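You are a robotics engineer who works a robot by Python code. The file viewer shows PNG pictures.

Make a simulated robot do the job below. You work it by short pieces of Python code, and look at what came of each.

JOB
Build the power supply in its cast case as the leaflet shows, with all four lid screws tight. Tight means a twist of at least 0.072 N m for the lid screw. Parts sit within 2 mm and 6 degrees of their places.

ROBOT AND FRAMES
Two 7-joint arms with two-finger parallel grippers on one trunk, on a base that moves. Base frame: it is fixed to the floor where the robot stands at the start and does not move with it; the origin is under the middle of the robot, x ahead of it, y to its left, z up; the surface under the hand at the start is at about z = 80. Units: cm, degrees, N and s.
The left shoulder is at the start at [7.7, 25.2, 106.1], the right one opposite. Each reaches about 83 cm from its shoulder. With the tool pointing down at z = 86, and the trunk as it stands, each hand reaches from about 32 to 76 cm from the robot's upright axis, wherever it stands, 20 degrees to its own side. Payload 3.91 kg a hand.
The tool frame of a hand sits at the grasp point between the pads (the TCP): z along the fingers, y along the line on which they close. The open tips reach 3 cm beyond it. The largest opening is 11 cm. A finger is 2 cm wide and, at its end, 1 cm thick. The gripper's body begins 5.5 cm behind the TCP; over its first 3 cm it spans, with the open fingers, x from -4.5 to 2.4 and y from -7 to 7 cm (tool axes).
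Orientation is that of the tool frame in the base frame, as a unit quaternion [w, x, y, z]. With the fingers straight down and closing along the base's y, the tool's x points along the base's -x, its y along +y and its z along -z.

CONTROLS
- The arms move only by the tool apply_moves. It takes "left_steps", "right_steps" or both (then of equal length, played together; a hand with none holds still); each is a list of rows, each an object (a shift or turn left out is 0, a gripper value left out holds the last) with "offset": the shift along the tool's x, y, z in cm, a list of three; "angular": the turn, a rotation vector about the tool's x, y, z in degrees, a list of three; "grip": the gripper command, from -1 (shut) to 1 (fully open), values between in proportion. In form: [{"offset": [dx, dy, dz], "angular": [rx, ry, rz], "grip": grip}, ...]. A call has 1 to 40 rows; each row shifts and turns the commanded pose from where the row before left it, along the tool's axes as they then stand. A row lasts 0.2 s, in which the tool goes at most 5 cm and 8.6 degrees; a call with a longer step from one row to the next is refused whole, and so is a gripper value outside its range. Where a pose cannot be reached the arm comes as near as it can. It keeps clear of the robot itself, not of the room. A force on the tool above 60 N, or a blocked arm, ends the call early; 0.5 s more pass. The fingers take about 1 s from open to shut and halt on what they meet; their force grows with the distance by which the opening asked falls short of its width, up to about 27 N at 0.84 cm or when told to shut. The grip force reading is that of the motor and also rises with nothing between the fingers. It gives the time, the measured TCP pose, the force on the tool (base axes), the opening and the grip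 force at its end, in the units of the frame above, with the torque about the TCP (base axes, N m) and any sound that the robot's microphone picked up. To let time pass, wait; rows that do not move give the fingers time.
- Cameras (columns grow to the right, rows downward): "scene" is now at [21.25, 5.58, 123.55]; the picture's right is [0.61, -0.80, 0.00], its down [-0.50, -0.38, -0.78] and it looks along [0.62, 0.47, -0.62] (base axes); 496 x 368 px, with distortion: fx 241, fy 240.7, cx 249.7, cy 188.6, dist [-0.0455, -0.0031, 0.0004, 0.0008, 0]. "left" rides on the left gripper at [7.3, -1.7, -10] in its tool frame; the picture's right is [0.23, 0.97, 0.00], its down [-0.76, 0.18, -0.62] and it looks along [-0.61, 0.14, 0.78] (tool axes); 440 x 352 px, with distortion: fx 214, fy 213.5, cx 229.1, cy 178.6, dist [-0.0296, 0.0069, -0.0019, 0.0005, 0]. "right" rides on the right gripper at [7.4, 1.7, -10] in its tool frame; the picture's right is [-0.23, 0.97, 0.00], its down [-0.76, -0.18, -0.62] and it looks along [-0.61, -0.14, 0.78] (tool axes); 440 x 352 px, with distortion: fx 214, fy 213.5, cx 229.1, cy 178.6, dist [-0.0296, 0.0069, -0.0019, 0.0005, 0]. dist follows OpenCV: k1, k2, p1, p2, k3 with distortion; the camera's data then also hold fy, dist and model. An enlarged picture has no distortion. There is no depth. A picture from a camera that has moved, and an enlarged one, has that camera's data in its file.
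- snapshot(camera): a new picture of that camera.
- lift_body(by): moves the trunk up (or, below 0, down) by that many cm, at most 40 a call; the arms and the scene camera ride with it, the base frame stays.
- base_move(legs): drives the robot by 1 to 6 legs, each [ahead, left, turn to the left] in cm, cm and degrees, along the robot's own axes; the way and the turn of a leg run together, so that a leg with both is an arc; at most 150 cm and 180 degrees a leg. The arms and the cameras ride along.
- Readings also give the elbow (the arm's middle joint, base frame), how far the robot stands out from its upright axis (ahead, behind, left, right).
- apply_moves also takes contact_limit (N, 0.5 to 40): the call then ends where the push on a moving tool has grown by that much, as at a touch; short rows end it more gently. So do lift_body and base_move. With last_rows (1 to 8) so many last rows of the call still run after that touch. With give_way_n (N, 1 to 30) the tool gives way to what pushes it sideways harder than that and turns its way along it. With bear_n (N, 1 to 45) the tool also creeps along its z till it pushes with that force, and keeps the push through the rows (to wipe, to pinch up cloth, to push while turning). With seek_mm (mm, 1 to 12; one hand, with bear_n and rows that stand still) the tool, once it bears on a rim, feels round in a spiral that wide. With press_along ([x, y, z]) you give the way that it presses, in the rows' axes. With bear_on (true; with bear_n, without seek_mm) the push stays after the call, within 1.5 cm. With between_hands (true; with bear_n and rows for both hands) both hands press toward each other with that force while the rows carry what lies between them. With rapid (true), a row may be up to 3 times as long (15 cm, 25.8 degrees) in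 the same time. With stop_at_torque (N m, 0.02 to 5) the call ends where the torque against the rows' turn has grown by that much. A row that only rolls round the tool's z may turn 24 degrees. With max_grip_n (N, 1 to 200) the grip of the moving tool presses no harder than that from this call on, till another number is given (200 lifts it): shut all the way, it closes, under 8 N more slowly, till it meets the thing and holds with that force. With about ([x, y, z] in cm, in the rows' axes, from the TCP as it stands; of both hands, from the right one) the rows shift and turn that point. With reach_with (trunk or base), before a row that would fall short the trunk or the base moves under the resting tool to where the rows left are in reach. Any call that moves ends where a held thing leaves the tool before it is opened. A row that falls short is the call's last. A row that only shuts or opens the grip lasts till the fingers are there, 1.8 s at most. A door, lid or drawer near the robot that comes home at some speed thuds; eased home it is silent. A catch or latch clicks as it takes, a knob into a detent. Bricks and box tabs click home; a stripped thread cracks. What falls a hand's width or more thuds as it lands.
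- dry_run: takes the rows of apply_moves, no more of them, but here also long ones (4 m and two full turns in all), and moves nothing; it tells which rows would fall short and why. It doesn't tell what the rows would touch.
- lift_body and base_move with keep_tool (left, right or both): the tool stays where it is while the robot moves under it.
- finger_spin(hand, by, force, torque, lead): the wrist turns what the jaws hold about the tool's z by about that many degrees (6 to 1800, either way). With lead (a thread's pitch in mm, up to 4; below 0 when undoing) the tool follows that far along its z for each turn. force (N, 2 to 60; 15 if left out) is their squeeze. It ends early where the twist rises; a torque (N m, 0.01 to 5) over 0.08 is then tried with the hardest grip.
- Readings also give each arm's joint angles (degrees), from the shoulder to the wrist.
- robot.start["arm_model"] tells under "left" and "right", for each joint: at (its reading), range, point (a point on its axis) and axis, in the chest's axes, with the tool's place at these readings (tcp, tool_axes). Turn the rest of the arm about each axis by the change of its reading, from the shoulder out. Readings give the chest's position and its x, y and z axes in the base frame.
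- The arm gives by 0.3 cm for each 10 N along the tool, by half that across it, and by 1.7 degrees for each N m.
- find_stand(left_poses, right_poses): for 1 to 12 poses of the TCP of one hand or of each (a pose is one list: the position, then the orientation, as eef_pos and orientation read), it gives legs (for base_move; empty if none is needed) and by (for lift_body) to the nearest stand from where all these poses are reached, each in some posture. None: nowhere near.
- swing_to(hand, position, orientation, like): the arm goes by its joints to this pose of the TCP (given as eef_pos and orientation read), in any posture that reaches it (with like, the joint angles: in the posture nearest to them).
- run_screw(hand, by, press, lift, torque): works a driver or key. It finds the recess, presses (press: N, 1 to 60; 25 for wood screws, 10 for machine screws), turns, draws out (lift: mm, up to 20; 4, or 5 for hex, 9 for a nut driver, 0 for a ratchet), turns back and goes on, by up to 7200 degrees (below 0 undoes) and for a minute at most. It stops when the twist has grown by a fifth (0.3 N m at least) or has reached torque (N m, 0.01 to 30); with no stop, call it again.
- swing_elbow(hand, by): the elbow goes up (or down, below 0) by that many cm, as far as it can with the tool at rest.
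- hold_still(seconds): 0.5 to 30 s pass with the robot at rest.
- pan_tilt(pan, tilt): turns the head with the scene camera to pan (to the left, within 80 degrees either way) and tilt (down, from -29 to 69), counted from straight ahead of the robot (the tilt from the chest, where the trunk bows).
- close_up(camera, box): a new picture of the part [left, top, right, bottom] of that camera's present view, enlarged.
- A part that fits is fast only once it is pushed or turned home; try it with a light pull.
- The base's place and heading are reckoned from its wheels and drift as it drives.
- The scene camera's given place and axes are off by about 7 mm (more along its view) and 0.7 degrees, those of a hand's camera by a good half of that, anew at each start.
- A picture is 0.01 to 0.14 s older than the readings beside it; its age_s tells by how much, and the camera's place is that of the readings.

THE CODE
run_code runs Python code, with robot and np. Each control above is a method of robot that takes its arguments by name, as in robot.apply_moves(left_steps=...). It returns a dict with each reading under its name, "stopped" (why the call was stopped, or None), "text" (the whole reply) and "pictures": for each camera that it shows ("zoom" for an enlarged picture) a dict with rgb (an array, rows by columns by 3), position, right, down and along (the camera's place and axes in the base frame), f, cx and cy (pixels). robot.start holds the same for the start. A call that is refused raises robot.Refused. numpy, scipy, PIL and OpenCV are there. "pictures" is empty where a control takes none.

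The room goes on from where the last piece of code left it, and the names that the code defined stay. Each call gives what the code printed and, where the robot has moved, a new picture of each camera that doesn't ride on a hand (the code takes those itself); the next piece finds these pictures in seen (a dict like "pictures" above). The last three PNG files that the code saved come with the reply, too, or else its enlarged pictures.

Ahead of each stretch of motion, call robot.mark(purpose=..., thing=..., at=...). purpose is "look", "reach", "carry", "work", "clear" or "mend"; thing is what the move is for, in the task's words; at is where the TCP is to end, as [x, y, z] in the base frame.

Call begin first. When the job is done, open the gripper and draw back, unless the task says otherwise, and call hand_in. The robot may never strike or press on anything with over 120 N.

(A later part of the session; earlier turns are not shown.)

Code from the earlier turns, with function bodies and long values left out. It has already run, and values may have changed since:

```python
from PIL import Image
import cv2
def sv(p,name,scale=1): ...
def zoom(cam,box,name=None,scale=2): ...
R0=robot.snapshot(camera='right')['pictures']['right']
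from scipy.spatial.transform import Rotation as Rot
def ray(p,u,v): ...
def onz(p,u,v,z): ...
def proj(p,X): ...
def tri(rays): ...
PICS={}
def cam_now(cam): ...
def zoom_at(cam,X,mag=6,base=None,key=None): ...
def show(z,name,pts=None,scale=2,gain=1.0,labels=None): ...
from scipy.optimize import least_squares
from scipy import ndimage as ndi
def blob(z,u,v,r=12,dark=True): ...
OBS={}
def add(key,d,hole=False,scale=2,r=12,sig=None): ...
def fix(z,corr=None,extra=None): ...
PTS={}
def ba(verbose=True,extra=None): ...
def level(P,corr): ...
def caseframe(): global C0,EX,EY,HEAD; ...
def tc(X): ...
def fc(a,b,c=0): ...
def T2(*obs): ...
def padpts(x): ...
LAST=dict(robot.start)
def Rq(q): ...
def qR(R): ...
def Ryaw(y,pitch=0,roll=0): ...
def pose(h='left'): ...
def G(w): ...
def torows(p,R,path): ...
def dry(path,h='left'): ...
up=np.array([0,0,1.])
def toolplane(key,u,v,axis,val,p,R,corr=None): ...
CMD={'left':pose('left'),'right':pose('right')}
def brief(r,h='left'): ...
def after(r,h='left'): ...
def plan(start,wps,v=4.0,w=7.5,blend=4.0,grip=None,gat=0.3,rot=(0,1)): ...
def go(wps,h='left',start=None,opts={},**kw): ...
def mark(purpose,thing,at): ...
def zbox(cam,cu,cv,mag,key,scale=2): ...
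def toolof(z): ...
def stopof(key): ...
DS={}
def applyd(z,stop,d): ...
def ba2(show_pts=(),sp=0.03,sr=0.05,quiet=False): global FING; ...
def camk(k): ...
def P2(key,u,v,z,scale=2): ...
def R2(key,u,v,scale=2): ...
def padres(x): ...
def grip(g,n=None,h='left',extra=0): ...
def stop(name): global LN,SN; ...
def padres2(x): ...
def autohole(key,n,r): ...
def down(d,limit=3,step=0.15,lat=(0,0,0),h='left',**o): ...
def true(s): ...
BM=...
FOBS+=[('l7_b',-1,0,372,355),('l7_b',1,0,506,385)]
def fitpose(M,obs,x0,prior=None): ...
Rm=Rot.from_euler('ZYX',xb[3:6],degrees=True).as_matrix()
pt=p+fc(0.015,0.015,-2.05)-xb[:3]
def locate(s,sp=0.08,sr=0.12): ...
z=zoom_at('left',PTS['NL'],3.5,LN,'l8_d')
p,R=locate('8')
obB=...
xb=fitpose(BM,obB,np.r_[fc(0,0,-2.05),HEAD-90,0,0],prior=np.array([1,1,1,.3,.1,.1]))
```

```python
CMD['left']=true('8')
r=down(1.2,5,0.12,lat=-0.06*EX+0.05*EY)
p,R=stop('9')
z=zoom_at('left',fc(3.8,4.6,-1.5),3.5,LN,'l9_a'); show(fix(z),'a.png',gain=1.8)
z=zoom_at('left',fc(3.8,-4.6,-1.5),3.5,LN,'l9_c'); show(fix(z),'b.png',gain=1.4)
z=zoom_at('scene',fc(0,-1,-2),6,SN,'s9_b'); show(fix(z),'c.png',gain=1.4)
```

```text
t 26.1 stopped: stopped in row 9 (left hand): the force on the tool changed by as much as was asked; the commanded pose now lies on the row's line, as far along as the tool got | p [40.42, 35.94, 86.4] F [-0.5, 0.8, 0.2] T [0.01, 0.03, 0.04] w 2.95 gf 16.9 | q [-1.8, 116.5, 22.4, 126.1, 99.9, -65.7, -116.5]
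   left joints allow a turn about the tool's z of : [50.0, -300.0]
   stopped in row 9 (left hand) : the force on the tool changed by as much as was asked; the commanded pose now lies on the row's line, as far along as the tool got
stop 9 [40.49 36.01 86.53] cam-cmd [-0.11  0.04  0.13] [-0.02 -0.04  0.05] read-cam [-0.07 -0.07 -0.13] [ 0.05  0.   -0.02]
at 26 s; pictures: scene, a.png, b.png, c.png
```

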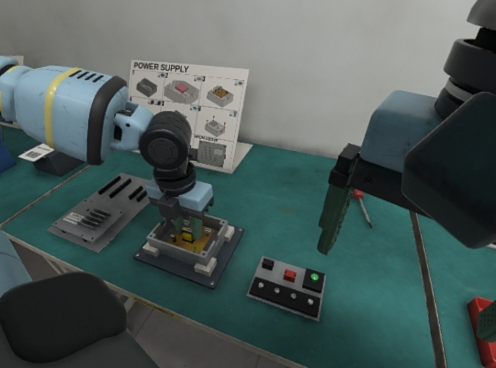

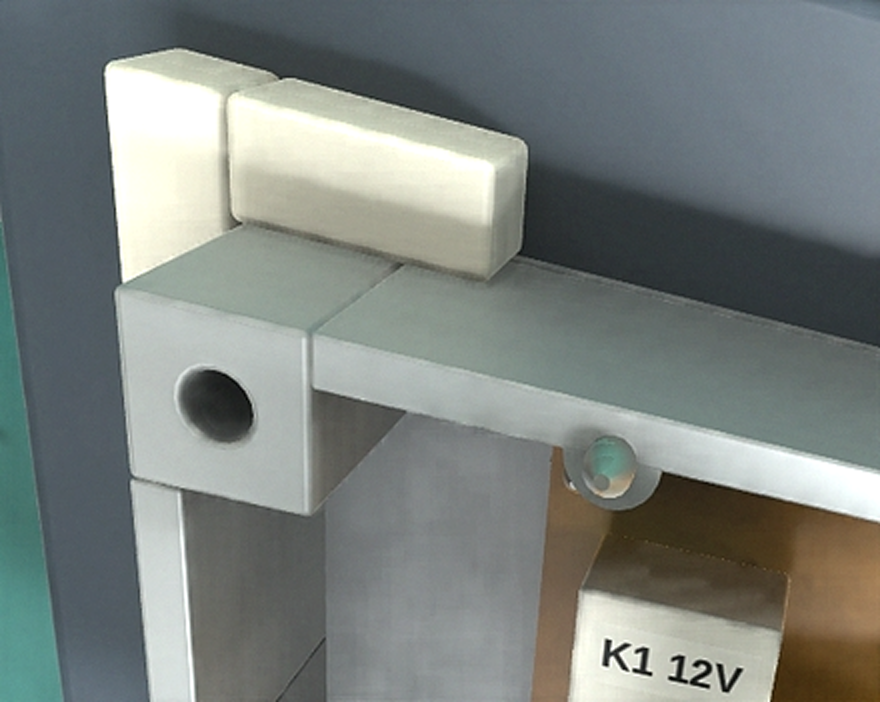

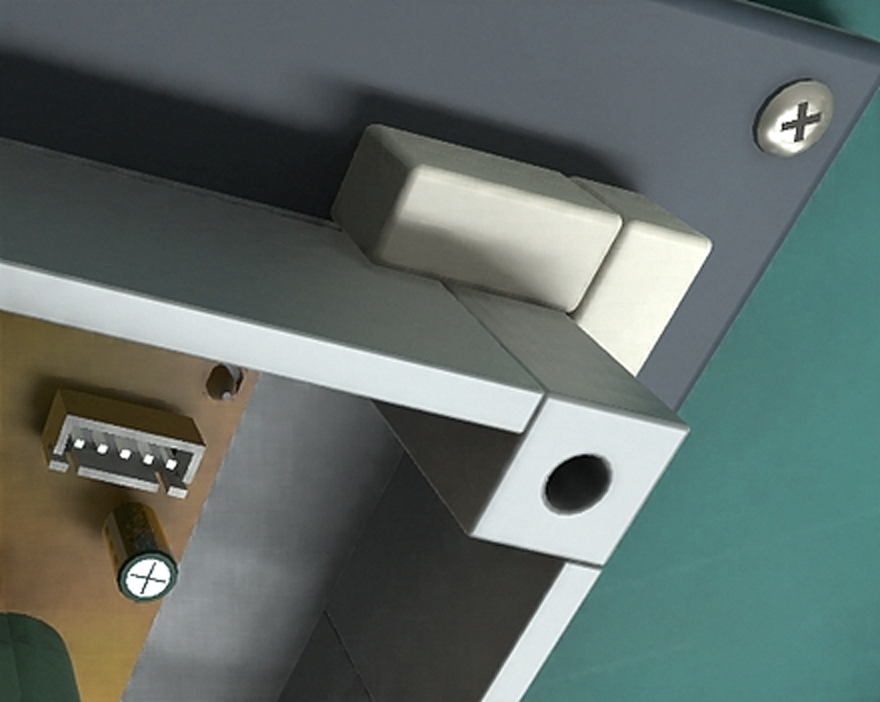

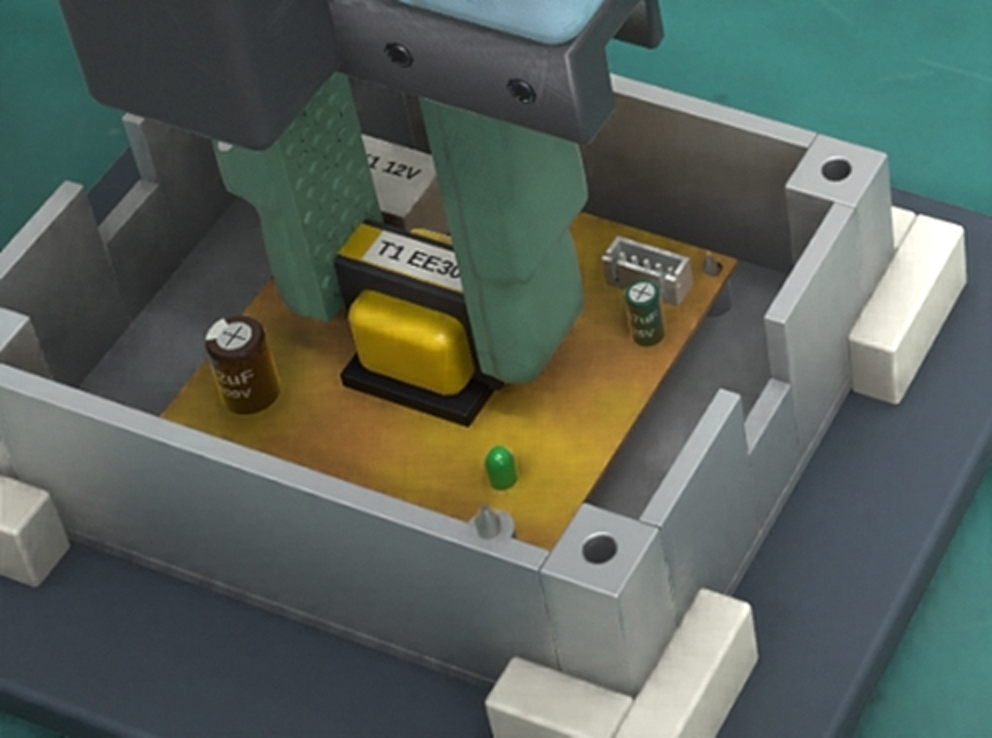

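```python
obB=[('s9_b','cap',233,335),('s9_b','cap2',643,292),('s9_b','pcFL',738,260)]
z=zoom_at('scene',fc(0,0,-1),4.6,SN,'s9_case')
for n in('NL','NR','FR'):
    u,v=proj(camk('s9_case'),PTS[n])[0]; b=blob(z,u,v,9); print(n,tc(onz(camk('s9_case'),b[0],b[1],C0[2]))-tc(PTS[n]))
add('l9_c',dict(jFR=(801,122)),sig=0.6)
z=zoom_at('left',PTS['jNL'],3.5,LN,'l9_d'); show(fix(z),'c.png',pts=[PTS['jNL'],PTS['NL']])
print('red dot',T2(('s_box',498,311),('l0_box',444,411),('r0_box',433,376)))
print('blk dot',T2(('s_box',283,194),('l0_box',682,438),('r0_box',650,311)))
z=zoom_at('scene',[46.6,16.5,81.3],6,SN,'s9_g'); z=zoom_at('scene',[46.6,16.7,81.3],9,SN,'s9_g'); show(z,'a.png',gain=1.7)
RN=cam_now('right'); z=zoom_at('right',[46.6,16.7,81.3],7,RN,'r9_g'); show(z,'b.png',gain=1.7); print(RN['position'],R0['position'])
```

```text
NL [ 0.03 -0.02  0.  ]
NR [ 0.01 -0.02  0.  ]
FR [ 0.02 -0.02 -0.  ]
red dot (array([45.58, 14.66, 81.42]), array([0.01, 0.02, 0.01]))
blk dot (array([45.24, 19.4 , 81.27]), array([0.02, 0.  , 0.01]))
[ 29.15   4.37 118.59] [ 29.15   4.37 118.59]
at 26 s; pictures: c.png, a.png, b.png
```

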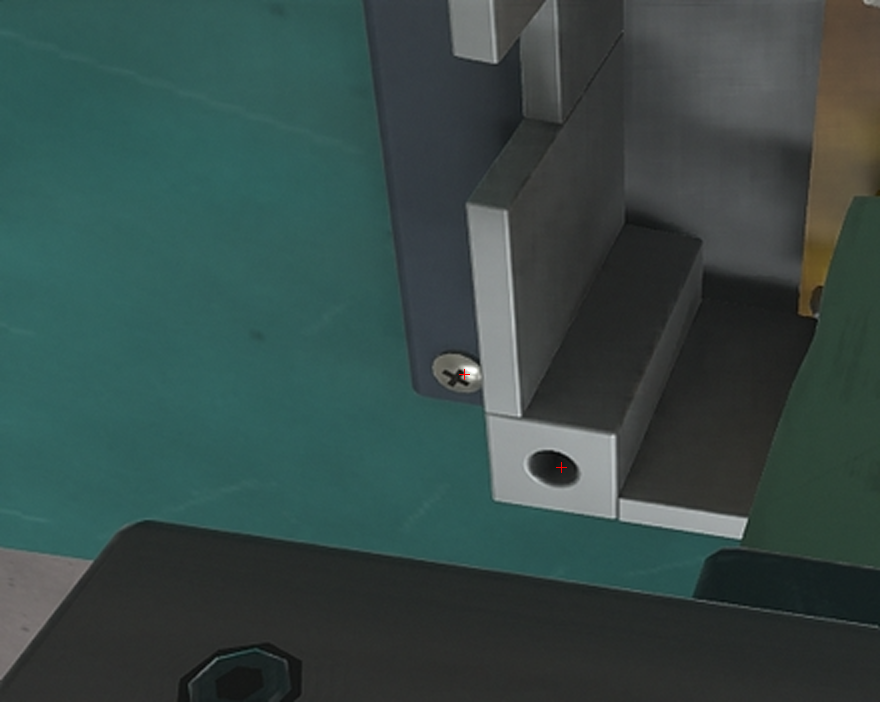

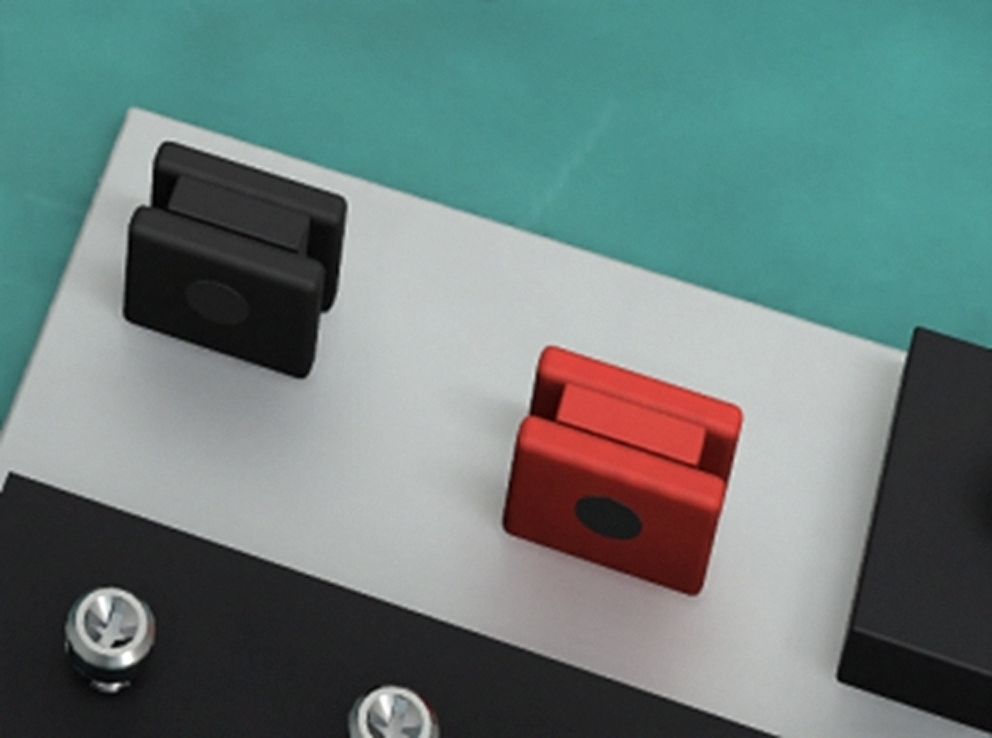

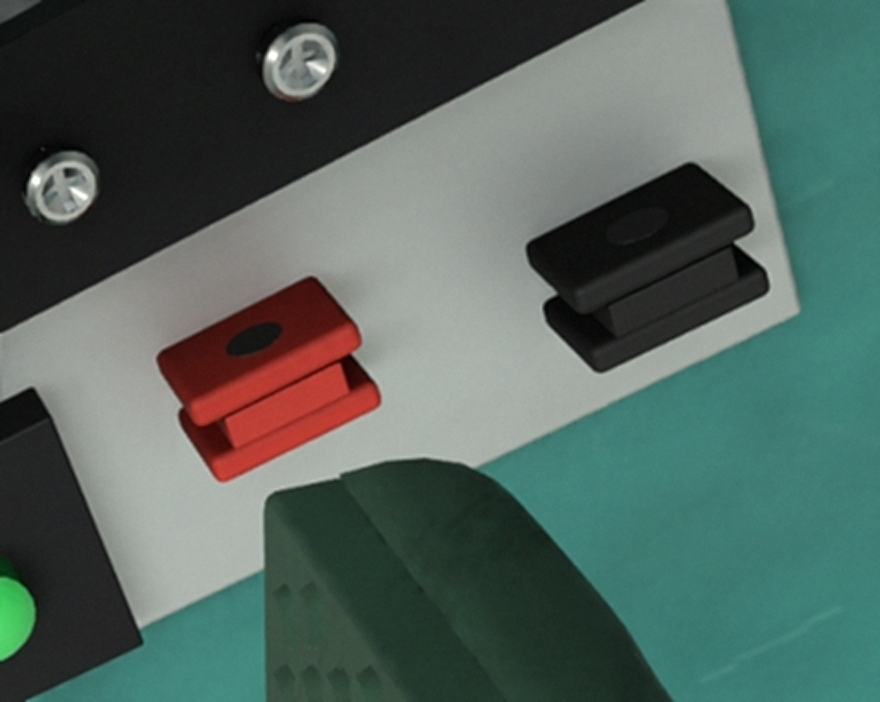

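```python
def tcz(X): t=tc(X); return np.r_[t[:2],X[2]]
for nm,ob in [('red core FL',[('s9_g',565,384),('r9_g',351,391),('l7_box',654,358)]),('red core FR',[('s9_g',706,427),('r9_g',235,448),('l7_box',745,377)]),('blk core FL',[('s9_g',180,177),('r9_g',739,277),('l7_box',420,238)]),('blk core FR',[('s9_g',310,216),('r9_g',617,335),('l7_box',514,257)]),
 ('red flange N top L',[('s9_g',521,419),('r9_g',361,329)]),('red flange N top R',[('s9_g',724,495),('r9_g',189,412)]),('red N bot L',[('s9_g',502,531),('r9_g',315,275)]),('red N bot R',[('s9_g',701,597),('r9_g',155,355)]),('red F top L',[('s9_g',545,344),('r9_g',383,404)]),('red F top R',[('s9_g',744,406),('r9_g',220,483)]),
 ('blk N top L',[('s9_g',131,211),('r9_g',753,210)]),('blk N top R',[('s9_g',319,277),('r9_g',572,297)]),('blk N bot L',[('s9_g',122,320),('r9_g',695,161)]),('blk N bot R',[('s9_g',311,379),('r9_g',525,245)]),('blk F top L',[('s9_g',162,139),('r9_g',770,291)]),('blk F top R',[('s9_g',349,198),('r9_g',597,374)]),('tray FL',[('s9_g',131,107),('r9_g',801,314),('l7_box',362,33)])]:
    X,e=T2(*ob); print(nm,tcz(X),e)
print('dots',tcz(np.array([45.58,14.66,81.42])),tcz(np.array([45.24,19.4,81.27])))
for n in('s1','s2','s3','s4','bkFL','bkFR','lbNL','lbFL','lens'): print(n,tcz(PTS[n]))
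add('l9_d',dict(jNL=(455,378)),sig=0.6); add('l9_a',dict(FL=(216,404)),sig=2); add('l9_c',dict(FR=(578,484)),sig=2); add('l9_d',dict(NL=(553,468)),sig=2)
p,R=locate('9')
xb=fitpose(BM,obB+[('l9_c','cap2',148,577)],np.r_[fc(0,0,-2.9),HEAD-90,0,0],prior=np.array([1,1,1,.3,.2,.2])); print('board',tc(xb[:3]),xb[3]+90-HEAD,xb[4:])
zoom('scene',[132,95,165,127],'a.png'); zoom('scene',[192,135,232,172],'b.png')
```

```text
red core FL [ -0.33 -21.1   82.16] [0.02 0.03 0.01]
red core FR [ -0.31 -22.61  82.17] [0.01 0.01 0.01]
blk core FL [  0.64 -16.49  82.19] [0.03 0.03 0.01]
blk core FR [  0.66 -17.98  82.16] [0.02 0.02 0.  ]
red flange N top L [ -1.36 -20.83  82.84] [0.03 0.03]
red flange N top R [ -1.15 -22.98  82.35] [0.02 0.02]
red N bot L [ -1.11 -20.78  80.33] [0.03 0.03]
red N bot R [ -1.19 -22.96  80.47] [0.03 0.03]
red F top L [  0.07 -20.78  82.14] [0.02 0.02]
red F top R [ -0.02 -22.94  82.31] [0.01 0.01]
blk N top L [ -0.33 -16.25  82.65] [0.03 0.03]
blk N top R [ -0.18 -18.35  82.34] [0.03 0.03]
blk N bot L [ -0.16 -16.15  80.38] [0.04 0.04]
blk N bot R [ -0.38 -18.39  80.79] [0.03 0.03]
blk F top L [  1.04 -16.16  82.15] [0.01 0.01]
blk F top R [  0.93 -18.35  82.34] [0.01 0.01]
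tray FL [  2.55 -15.36  80.37] [0.03 0.04 0.02]
dots [ -1.21 -21.87  81.42] [ -0.17 -17.23  81.27]
s1 [ -4.46 -17.4   81.9 ]
s2 [ -4.47 -20.37  81.9 ]
s3 [ -4.48 -23.36  81.9 ]
s4 [ -4.47 -26.37  81.9 ]
bkFL [ -2.78 -15.75  81.06]
bkFR [ -2.77 -28.05  81.07]
lbNL [ -1.54 -24.48  81.42]
lbFL [  2.18 -24.51  81.39]
lens [  0.32 -26.27  82.28]
locate 9 [ 0.12 -0.08  0.03 -0.06 -0.17  0.04] res [0.4  0.62 0.68 0.52 0.78] true-cmd [ 0.01 -0.04  0.16] [-0.09 -0.21  0.09]
res [0.16 1.04 0.78 0.83]
board [ 0.07 -0.05 -2.83] -0.043676581390766245 [-0.01 -0.  ]
at 26 s; pictures: a.png, b.png
```

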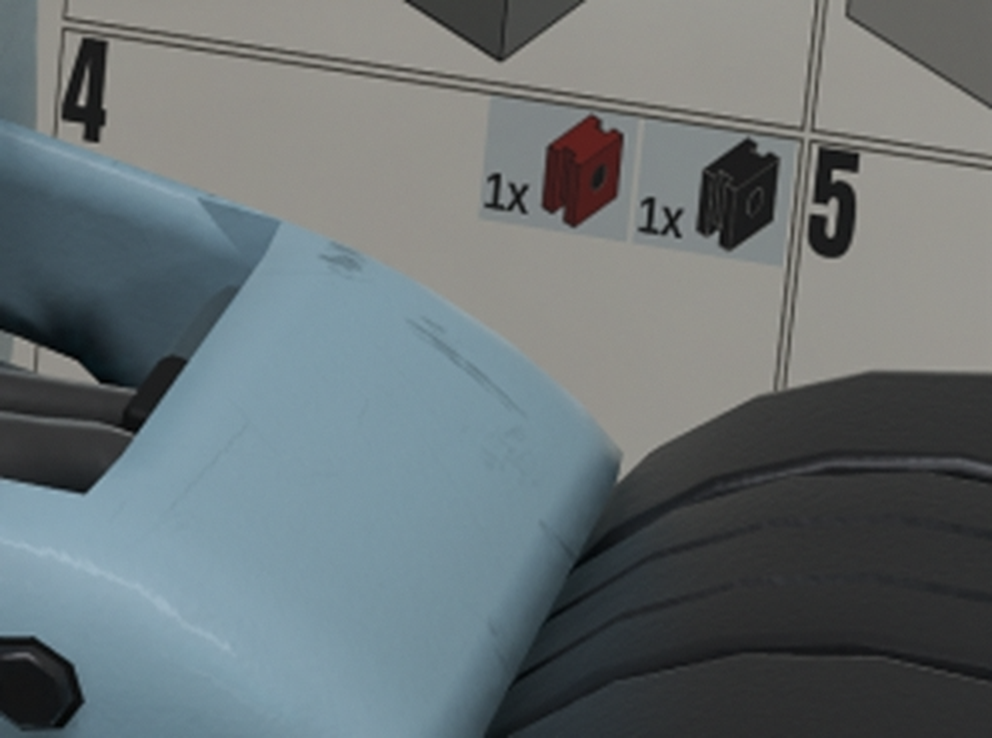

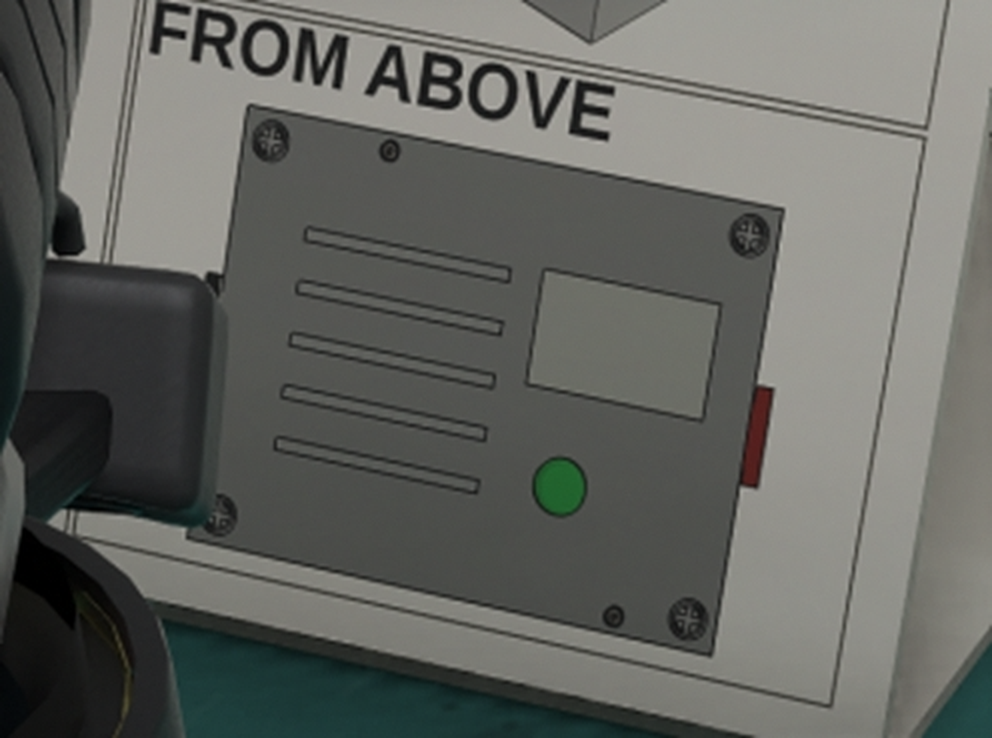

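```python
def go2(lw,rw,lk={},rk={}):
    pl=plan(CMD['left'],lw,**lk); pr=plan(CMD['right'],rw,**rk)
    a=torows(*CMD['left'],pl); b=torows(*CMD['right'],pr); n=max(len(a),len(b))
    a+=[dict(offset=[0,0,0])]*(n-len(a)); b+=[dict(offset=[0,0,0])]*(n-len(b))
    d=robot.dry_run(left_steps=a,right_steps=b)
    if 'every row is in reach' not in d['text']: raise RuntimeError(d['text'])
    r=robot.apply_moves(left_steps=a,right_steps=b); after(r); brief(r,'right')
    CMD['left']=pl[-1][:2]; CMD['right']=pr[-1][:2]; return r
dry([(np.array([36.,-22,108.4]),pose('right')[1])],'right')
GB=fc(0.40,-17.24); GB[2]=82.25; GR=fc(-0.57,-21.86); GR[2]=82.25
CMD['left']=true('9'); p0=CMD['left'][0]
mark('clear','circuit board',p0+up*5)
grip(G(3.8))
Rg=Ryaw(HEAD-90); tg=GB+up*(3-0.9)-Rg@[-0.12,0,0]; pre=tg+up*3
mark('reach','black grommet',pre)
go2([(p0+up*5.5,None),(pre+up*4,None),(pre,Rg)],[(np.array([36.,-22,108.4]),CMD['right'][1])],lk=dict(blend=3,rot=(0.12,0.92),grip=G(2.4),gat=0.35))
p,R=stop('10'); sv(LN,'a.png',2)
z=zoom_at('left',GB-EX*1.5-EY*2,2.4,LN,'l10_g'); show(fix(z),'b.png',gain=1.4,pts=[GB,GR]+[PTS[n] for n in('s1','s2','s3','s4','bkFL','bkNL')])
```

```text
every row is in reach
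t 26.6 stopped: None | p [40.42, 35.94, 86.4] F [0.2, 0.6, -0.4] T [-0.04, -0.03, -0.02] w 3.83 gf 0.0 | q [-1.8, 116.5, 22.4, 126.1, 99.9, -65.7, -116.5]
   left_mean force : [0.15, 0.09, 0.27]
   right_mean force : [0.02, -0.44, -0.17]
   left joints allow a turn about the tool's z of : [50.0, -300.0]
t 30.3 stopped: None | p [45.52, 19.76, 87.29] F [-0.2, -0.2, -0.5] T [0.02, 0.01, 0.02] w 2.44 gf 0.1 | q [-28.4, 139.4, 54.7, 117.6, 103.9, -67.2, -6.2]
   left joints allow a turn about the tool's z of : [160.0, -180.0]
   right joints allow a turn about the tool's z of : [280.0, -70.0]
t 30.3 stopped: None | p [35.79, -21.92, 108.46] F [0.5, -0.3, -1.0] T [-0.03, 0.0, -0.03] w 11.0 gf 0.0 | q [147.3, 52.1, -75.5, 123.9, -56.8, 108.1, -100.7]
   left joints allow a turn about the tool's z of : [160.0, -180.0]
   right joints allow a turn about the tool's z of : [280.0, -70.0]
stop 10 [45.53 19.78 87.29] cam-cmd [-0.22  0.11 -0.06] [-0.03  0.5  -0.07] read-cam [-0.01 -0.02 -0.  ] [-0.05 -0.02 -0.2 ]
at 30 s; pictures: scene, a.png, b.png
```

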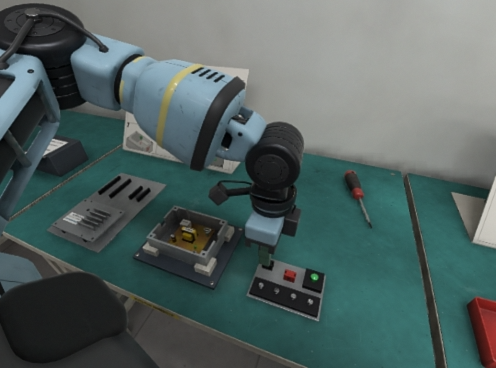

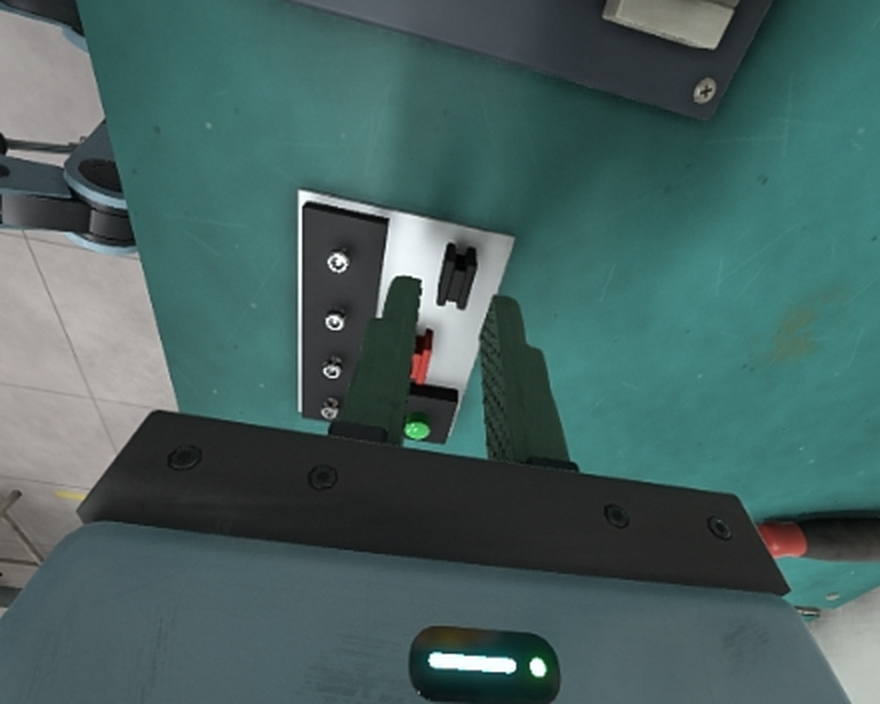

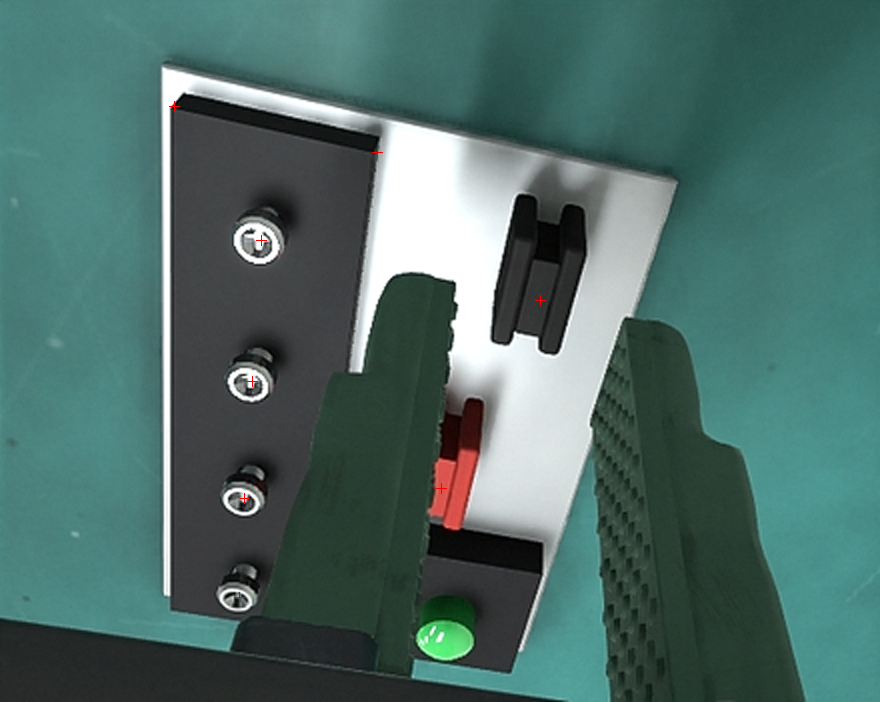

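```python
add('l10_g',dict(s1=(259,242),s2=(250,384),s3=(243,501),s4=(237,598),bkNL=(173,107),bkFL=(375,153),bkNR=(171,609),lbFL=(541,573),lbFR=(512,673),lens=(444,640)),sig=0.6)
add('l10_g',dict(bxFL=(678,181)),sig=0.8); add('s9_g',dict(bxFL=(131,107)),sig=1.5); add('l7_box',dict(bxFL=(362,33)),sig=1.5)
z=zoom_at('left',PTS['jFR'],4,LN,'l10_j'); show(fix(z),'a.png',pts=[PTS['jFR']])
z=zoom_at('left',GB-up*0.8,6,LN,'l10_k'); 
def showg(z,name,gam=0.55,**k):
    q=dict(z); q['rgb']=(255*(z['rgb']/255.)**gam).astype(np.uint8); show(q,name,**k)
showg(fix(z),'b.png')
z=zoom_at('scene',fc(0,0,-1),4.6,SN,'s10_case'); show(z,'c.png',gain=1.3)
```

```text
at 30 s; pictures: a.png, b.png, c.png
```

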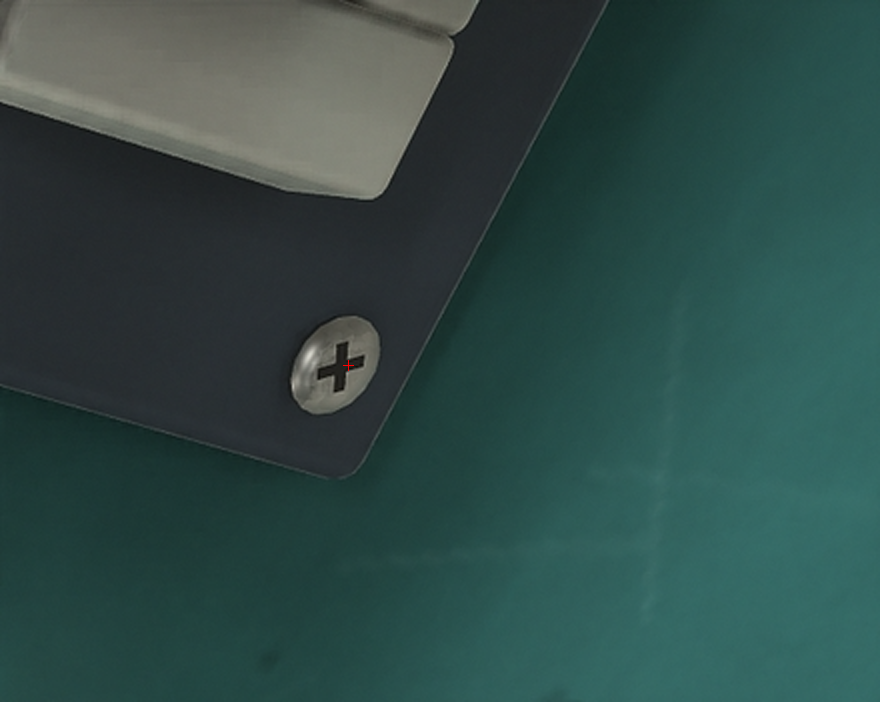

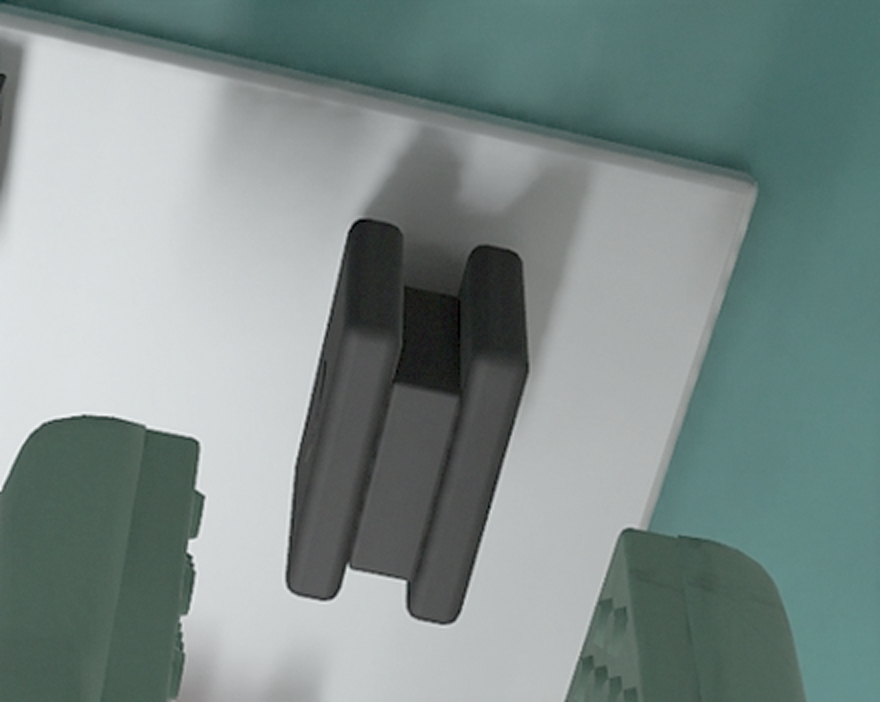

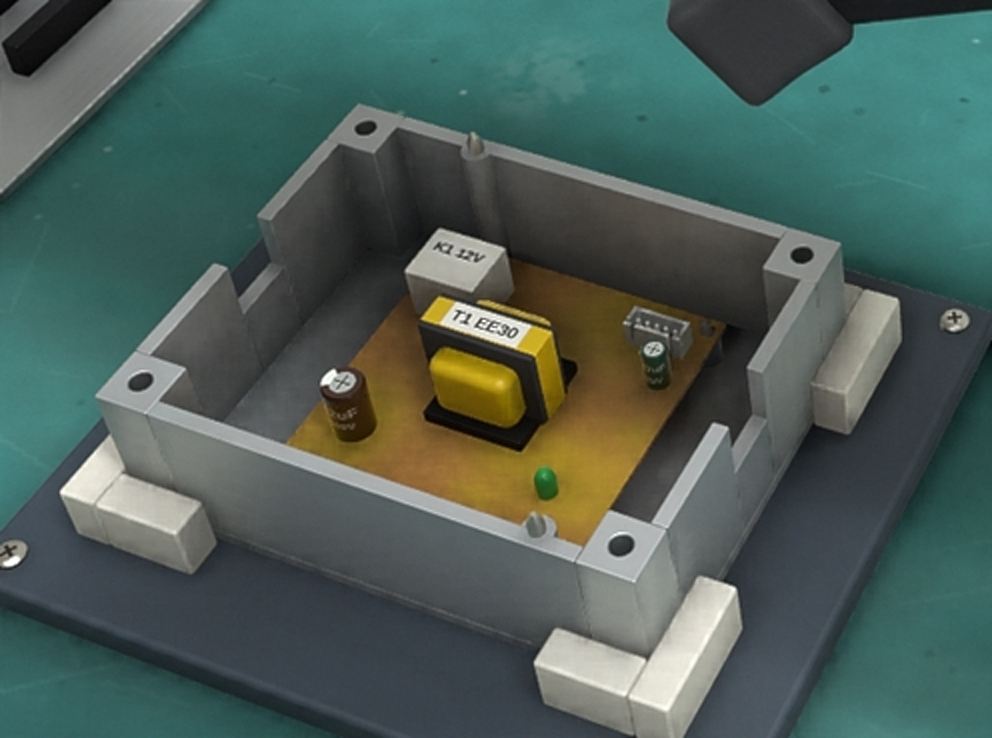

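```python
add('l10_j',dict(jFR=(341,366)),sig=0.8)
for k in [k for k in OBS if stopof(k[0])=='9' and k[1] in('FL','FR','NL')]: OBS.pop(k)
add('l10_k',dict(gbFL=(459,395),gbFR=(407,580)),sig=1.5); add('s9_g',dict(gbFL=(180,177),gbFR=(310,216),grFL=(565,384),grFR=(706,427)),sig=1.5); add('r9_g',dict(gbFL=(739,277),gbFR=(617,335),grFL=(351,391),grFR=(235,448)),sig=1.5)
add('l10_k',dict(gbNL=(393,382),gbNR=(348,568)),sig=1.5); add('l7_box',dict(gbNL=(397,266),gbNR=(489,287),grNL=(634,384),grNR=(722,403)),sig=1.5)
ba2(['s1','s2','s3','s4','lens'],quiet=True,sp=0.07,sr=0.12)
for n in('gbFL','gbFR','gbNL','gbNR','grFL','grFR'): print(n,tcz(PTS[n]))
zc=np.mean([PTS[n][2] for n in('gbFL','gbFR','gbNL','gbNR')])
cs=[P2('l10_k',u,v,zc) for u,v in[(459,395),(407,580),(393,382),(348,568)]]; print([tcz(c) for c in cs])
def onb(key,u,v,b):
    o,d=R2(key,u,v); return o+d*(b-(o-C0)@EY)/(d@EY)
def ona(key,u,v,a):
    o,d=R2(key,u,v); return o+d*(a-(o-C0)@EX)/(d@EX)
bL=tc(cs[0])[1]
print('core bottom',tcz(onb('l10_k',432,291,bL)))
for u,v in[(340,332),(400,343),(465,357),(528,368),(286,585),(339,590),(408,608),(461,613)]: print(tcz(P2('l10_k',u,v,zc-0.03)))
for u,v in[(350,226),(403,234),(468,256),(522,258)]: print(tcz(P2('l10_k',u,v,80.45)))
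print('red N',tcz(P2('l7_box',634,384,zc)),tcz(P2('l7_box',722,403,zc)),'F',tcz(P2('s9_g',565,384,zc)),tcz(P2('s9_g',706,427,zc)))
for n in('NL','NR','FR','FL'):
    u,v=proj(camk('s10_case'),PTS[n])[0]; b=blob(PICS['s10_case'],u,v,9); print(n,tc(onz(camk('s10_case'),b[0],b[1],C0[2]))-tc(PTS[n]))
```

```text
scene [-0.04 -0.    1.13 -0.67  0.12 -0.21] sd [0.08 0.09 0.11 0.07 0.08 0.07]
left [ 0.18 -0.45 -0.95 -0.27  0.1   0.01] sd [0.03 0.06 0.08 0.08 0.08 0.07]
right [ 0.2  -0.1  -0.12  0.29  0.1   0.1 ] sd [0.13 0.14 0.14 0.18 0.17 0.11]
stop 0 [ 0.04  0.05 -0.01  0.08  0.    0.02]
stop 1 [ 0.   -0.01 -0.05 -0.06  0.01 -0.03]
stop 10 [ 0.    0.04 -0.    0.05 -0.03 -0.02]
stop 3 [-0.06  0.03 -0.02 -0.09  0.07  0.09]
stop 4 [-0.03 -0.07 -0.01  0.02 -0.06 -0.02]
stop 6 [-0.02  0.05  0.13  0.01 -0.01  0.02]
stop 7 [ 0.01  0.03 -0.05  0.02  0.09 -0.01]
stop 8 [-0.04 -0.1   0.05  0.02  0.04 -0.03]
stop 9 [ 0.09 -0.06  0.01 -0.04 -0.05 -0.01]
fing [ 0.87 -1.08  2.97  0.09] [0.04 0.04 0.09 0.02] cost 64.89470794387327
finger res [0.42 0.32 1.51 0.53 1.03 0.72 0.39 0.56 0.47 0.72 0.21 0.18 0.46 0.42 0.48 0.86]
s1 [41.16 18.03 81.91] [0.04 0.05 0.1 ]
s2 [42.01 15.17 81.91] [0.05 0.06 0.1 ]
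s3 [42.86 12.31 81.92] [0.05 0.06 0.1 ]
s4 [43.72  9.45 81.92] [0.05 0.07 0.1 ]
lens [48.25 10.91 82.3 ] [0.06 0.07 0.11]
C0 [40.44 35.98 85.22] head 16.70 dims 8.568 11.946
gbFL [  0.61 -16.49  82.21]
gbFR [  0.59 -17.98  82.23]
gbNL [  0.16 -16.54  82.14]
gbNR [  0.16 -18.02  82.14]
grFL [ -0.31 -21.1   82.12]
grFR [ -0.34 -22.62  82.2 ]
[array([  0.61, -16.51,  82.18]), array([  0.59, -18.01,  82.18]), array([  0.16, -16.51,  82.18]), array([  0.16, -18.  ,  82.18])]
core bottom [  0.42 -16.51  80.65]
[ -0.27 -16.25  82.15]
[  0.14 -16.24  82.15]
[  0.59 -16.24  82.15]
[  1.02 -16.22  82.15]
[ -0.24 -18.26  82.15]
[  0.14 -18.22  82.15]
[  0.65 -18.25  82.15]
[  1.04 -18.2   82.15]
[ -0.24 -16.24  80.45]
[  0.14 -16.22  80.45]
[  0.64 -16.28  80.45]
[  1.02 -16.2   80.45]
red N [ -0.79 -21.14  82.18] [ -0.79 -22.65  82.18] F [ -0.37 -21.11  82.18] [ -0.33 -22.62  82.18]
NL [ 0.01 -0.06  0.  ]
NR [-0.01 -0.04  0.  ]
FR [-0.01 -0.04 -0.  ]
FL [-0.01 -0.07 -0.  ]
at 30 s; pictures: none, as the robot has not moved
```

```python
GB=fc(0.38,-17.26); GB[2]=82.22; GR=fc(-0.57,-21.87); GR[2]=82.22
CMD['left']=true('10'); Rg=Ryaw(HEAD-90); tg=GB+up*(3-0.9)-Rg@[-0.1,0,0]
mark('reach','black grommet',tg)
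r=go([(tg,Rg)],v=1.3,rot=(0,0.7))
if not r['stopped'] and abs(r['left_ft_force'][2])<3:
    grip(-1,20)
    if 0.9<LAST['left_width']<1.5:
        Rc=Ryaw(HEAD-180); above=fc(0,6.44,0.55+0.95+3)-Rc@[-0.1,0,0]
        mark('carry','black grommet',above)
        go([(tg+up*8,None),(above+up*2.5,None),(above,Rc)],rot=(0.1,0.9),blend=3)
        p,R=stop('11'); sv(LN,'a.png',2)
        z=zoom_at('left',fc(0,6.44,0.3),5,LN,'l11_g'); showg(fix(z),'b.png',0.7)
        z=zoom_at('scene',fc(0,6.44,0.3),8,SN,'s11_g'); showg(fix(z),'c.png',0.7)
```

```text
t 31.5 stopped: None | p [45.74, 19.44, 84.5] F [0.2, 0.2, -0.3] T [0.0, -0.01, 0.01] w 2.44 gf 0.0 | q [-34.3, 139.3, 56.5, 117.2, 98.2, -66.5, -3.9]
   left joints allow a turn about the tool's z of : [170.0, -180.0]
5 rows; read-aim [ 0.01 -0.22  0.18] [-0.21 -0.28 -0.28]
t 32.7 stopped: None | p [45.74, 19.45, 84.49] F [-0.7, 0.7, 0.2] T [0.0, 0.01, 0.0] w 1.21 gf 16.0 | q [-34.3, 139.3, 56.5, 117.2, 98.2, -66.4, -3.9]
   left_mean force : [0.03, -0.17, -0.02]
   right_mean force : [-0.12, 0.13, -0.13]
   left joints allow a turn about the tool's z of : [170.0, -180.0]
t 36.5 stopped: None | p [38.61, 42.07, 89.73] F [0.0, 0.0, -0.4] T [-0.01, -0.03, -0.01] w 1.21 gf 16.5 | q [-19.3, 93.4, 55.1, 124.3, 93.8, -91.4, -126.4]
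   left joints allow a turn about the tool's z of : [40.0, -290.0]
16 rows; read-aim [-0.07 -0.11  0.01] [-0.1  -0.13 -0.26]
stop 11 [38.64 42.19 89.66] cam-cmd [-0.05  0.01 -0.06] [-0.13 -0.14 -0.05] read-cam [-0.03 -0.12  0.07] [ 0.03  0.01 -0.21]
at 36 s; pictures: scene, a.png, b.png, c.png
```

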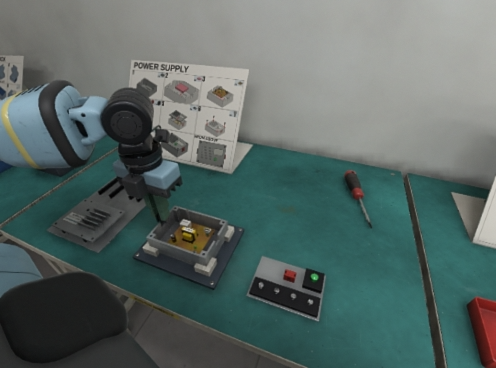

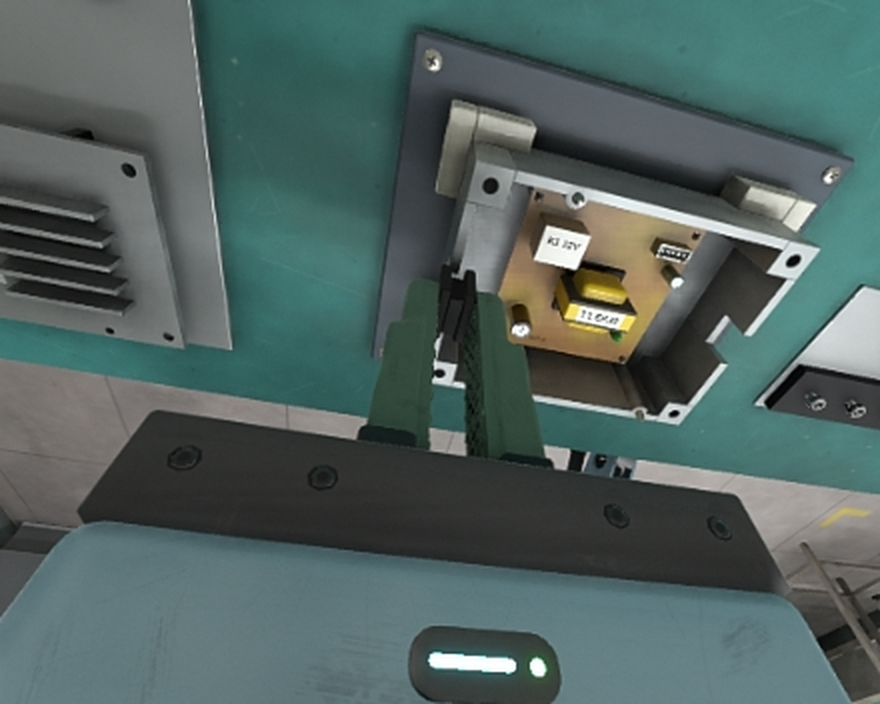

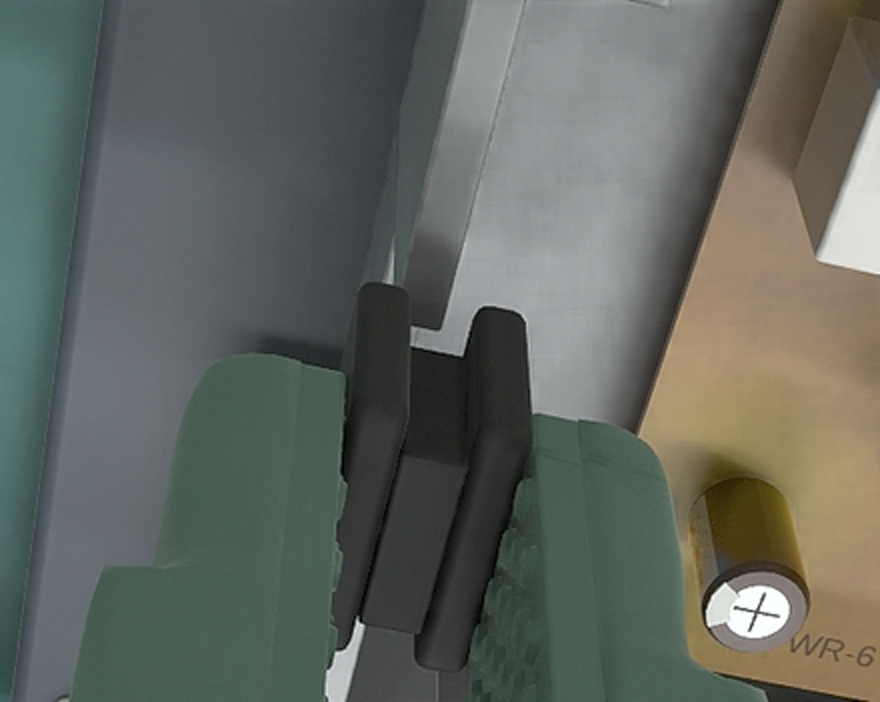

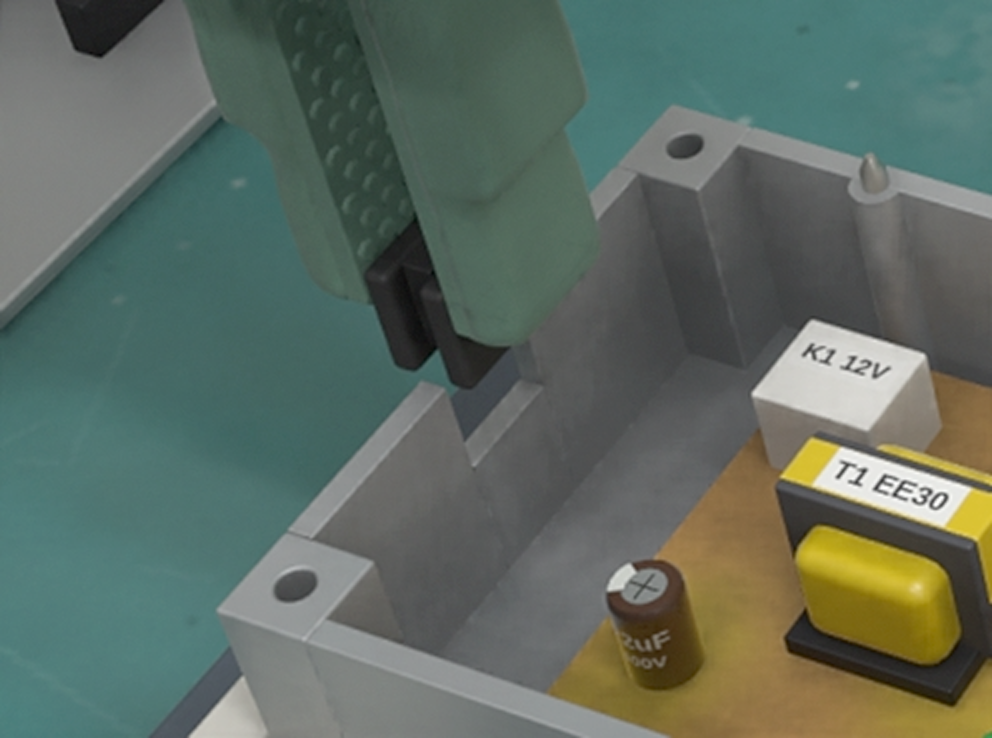

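```python
from scipy.spatial import ConvexHull
sph=np.array([[np.cos(a)*np.cos(e),np.sin(a)*np.cos(e),np.sin(e)] for a in np.linspace(0,np.pi/2,5) for e in np.linspace(0,np.pi/2,5)])
def rbox(c,h,r): return np.concatenate([np.array(c)+np.array([i,j,k])*(np.array(h)-r+r*sph) for i in(-1,1) for j in(-1,1) for k in(-1,1)])
def gparts(D):
    W,t,gap,top,bot,r=D
    return [rbox([0,s*(gap+t)/2,(top-bot)/2],[W/2,t/2,(top+bot)/2],r) for s in(-1,1)]+[rbox([0,0,-0.76],[0.75,gap/2+0.1,0.76],0.005)]
def sdist(z,parts,E):
    ds=[]
    for P in parts:
        eq=ConvexHull(proj(z,P)).equations; ds.append((E@eq[:,:2].T+eq[:,2]).max(1))
    return np.min(ds,0)
def place(x,parts): Rm=Rot.from_euler('ZYX',x[3:6],degrees=True).as_matrix(); return [x[:3]+P@Rm.T for P in parts]
def edges(key,parts,rng=5,color='black',step=2,avoid=None):
    # search along normals of the predicted silhouette for the strongest part->background edge
    z=camk(key); im=z['rgb'].astype(float); out=[]
    g=im.mean(2) if color=='black' else -(im[...,0]-0.5*im[...,1]-0.5*im[...,2])
    green=im[...,1]-im[...,2]
    for P in parts:
        Q=proj(z,P); h=ConvexHull(Q); V=Q[h.vertices]; V=np.r_[V,V[:1]]; L=np.r_[0,np.cumsum(np.linalg.norm(np.diff(V,axis=0),axis=1))]
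        for l in np.arange(0,L[-1],step):
            i=min(np.searchsorted(L,l,'right')-1,len(V)-2); d=V[i+1]-V[i]; d/=np.linalg.norm(d)+1e-9; q=V[i]+d*(l-L[i]); n=np.array([d[1],-d[0]])
            if sdist(z,parts,(q+n*1.5)[None])[0]<1.0: continue
            if avoid is not None and sdist(z,avoid,q[None])[0]<3: continue
            t=np.arange(-rng-2,rng+2.01,0.25); S=q+t[:,None]*n
            if S.min()<0 or S[:,0].max()>g.shape[1]-1 or S[:,1].max()>g.shape[0]-1: continue
            pr=ndi.map_coordinates(g,[S[:,1],S[:,0]],order=1); dg=ndi.gaussian_filter1d(pr,2.5,order=1); j=8+np.argmax(dg[8:-8])
            lo,hi=pr[j-8],pr[j+8]
            if hi-lo<14: continue
            if color=='black' and lo>42: continue
            if color!='black' and lo>-25: continue
            seg=pr[j-8:j+9]; tj=t[j+8]-((seg-lo)/(hi-lo)).clip(0,1)[:-1].sum()*0.25-0.125
            out.append(q+tj*n)
    return np.array(out).reshape(-1,2)
def drawE(key,E,parts,name):
    z=camk(key); im=cv2.resize((255*(z['rgb']/255.)**0.65).astype(np.uint8),None,fx=2,fy=2,interpolation=cv2.INTER_CUBIC)
    for P in parts:
        Q=proj(z,P); V=Q[ConvexHull(Q).vertices]; cv2.polylines(im,[np.round(((V+.5)*2-.5)*8).astype(np.int32)],True,(255,255,0),1,cv2.LINE_AA,3)
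    for u,v in E: im[int(round((v+.5)*2-.5)),int(round((u+.5)*2-.5))]=(255,0,255)
    Image.fromarray(im).save(name)
x=np.r_[fc(0.38,-17.26)[:2],82.18,HEAD-90,2.2,0.4,0.46,0.04,1.8,0.1]; ks=['l10_k','s9_g','r9_g','l7_box']
for it in range(2):
    f=lambda x: place(np.r_[x[:4],0,0],gparts(x[4:]))
    E={k:edges(k,f(x),rng=6-3*it) for k in ks}
    s=least_squares(lambda x:np.concatenate([sdist(camk(k),f(x),E[k]) for k in ks]),x,loss='soft_l1',f_scale=0.5,diff_step=1e-5); x=s.x
    print(np.round(x,3),{k:len(E[k]) for k in ks},np.median(np.abs(s.fun)))
GD=x[4:].copy(); print(['%.3f'%v for v in GD],tc(x[:3]))
drawE('l10_k',E['l10_k'],f(x),'a.png')
for n,r_ in(('FL',30),('FR',24),('NR',18),('NL',18)):
    zoom_at('left',PTS[n],4,LN,'l11_'+n); autohole('l11_'+n,n,r_)
p,R=locate('11')
```

```text
[ 45.77  19.58  82.21 -73.37   2.19   0.41   0.47   0.04   1.84   0.13] {'l10_k': 283, 's9_g': 191, 'r9_g': 182, 'l7_box': 115} 0.25201445880853157
[ 45.77  19.58  82.21 -73.37   2.19   0.41   0.47   0.04   1.84   0.13] {'l10_k': 280, 's9_g': 191, 'r9_g': 180, 'l7_box': 114} 0.24994852369485443
['2.187', '0.410', '0.474', '0.037', '1.843', '0.131'] [  0.39 -17.24  -3.01]
l11_FL FL pred (np.float64(201.0), np.float64(224.3)) got (np.float64(195.37624500245494), np.float64(230.734700498001), np.float64(16.841437081129506))
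l11_FR FR pred (np.float64(264.8), np.float64(208.6)) got (np.float64(263.75381355932205), np.float64(217.0464107676969), np.float64(14.125880854002125))
l11_NR NR pred (np.float64(187.6), np.float64(182.7)) got (np.float64(184.48292046211952), np.float64(190.08873028215953), np.float64(9.462798204393751))
l11_NL NL pred (np.float64(211.9), np.float64(189.9)) got None
locate 11 [ 0.1  -0.08 -0.18  0.05  0.08  0.13] res [0.23 0.53 0.36] true-cmd [ 0.06 -0.07 -0.24] [-0.08 -0.06  0.08]
at 36 s; pictures: a.png
```

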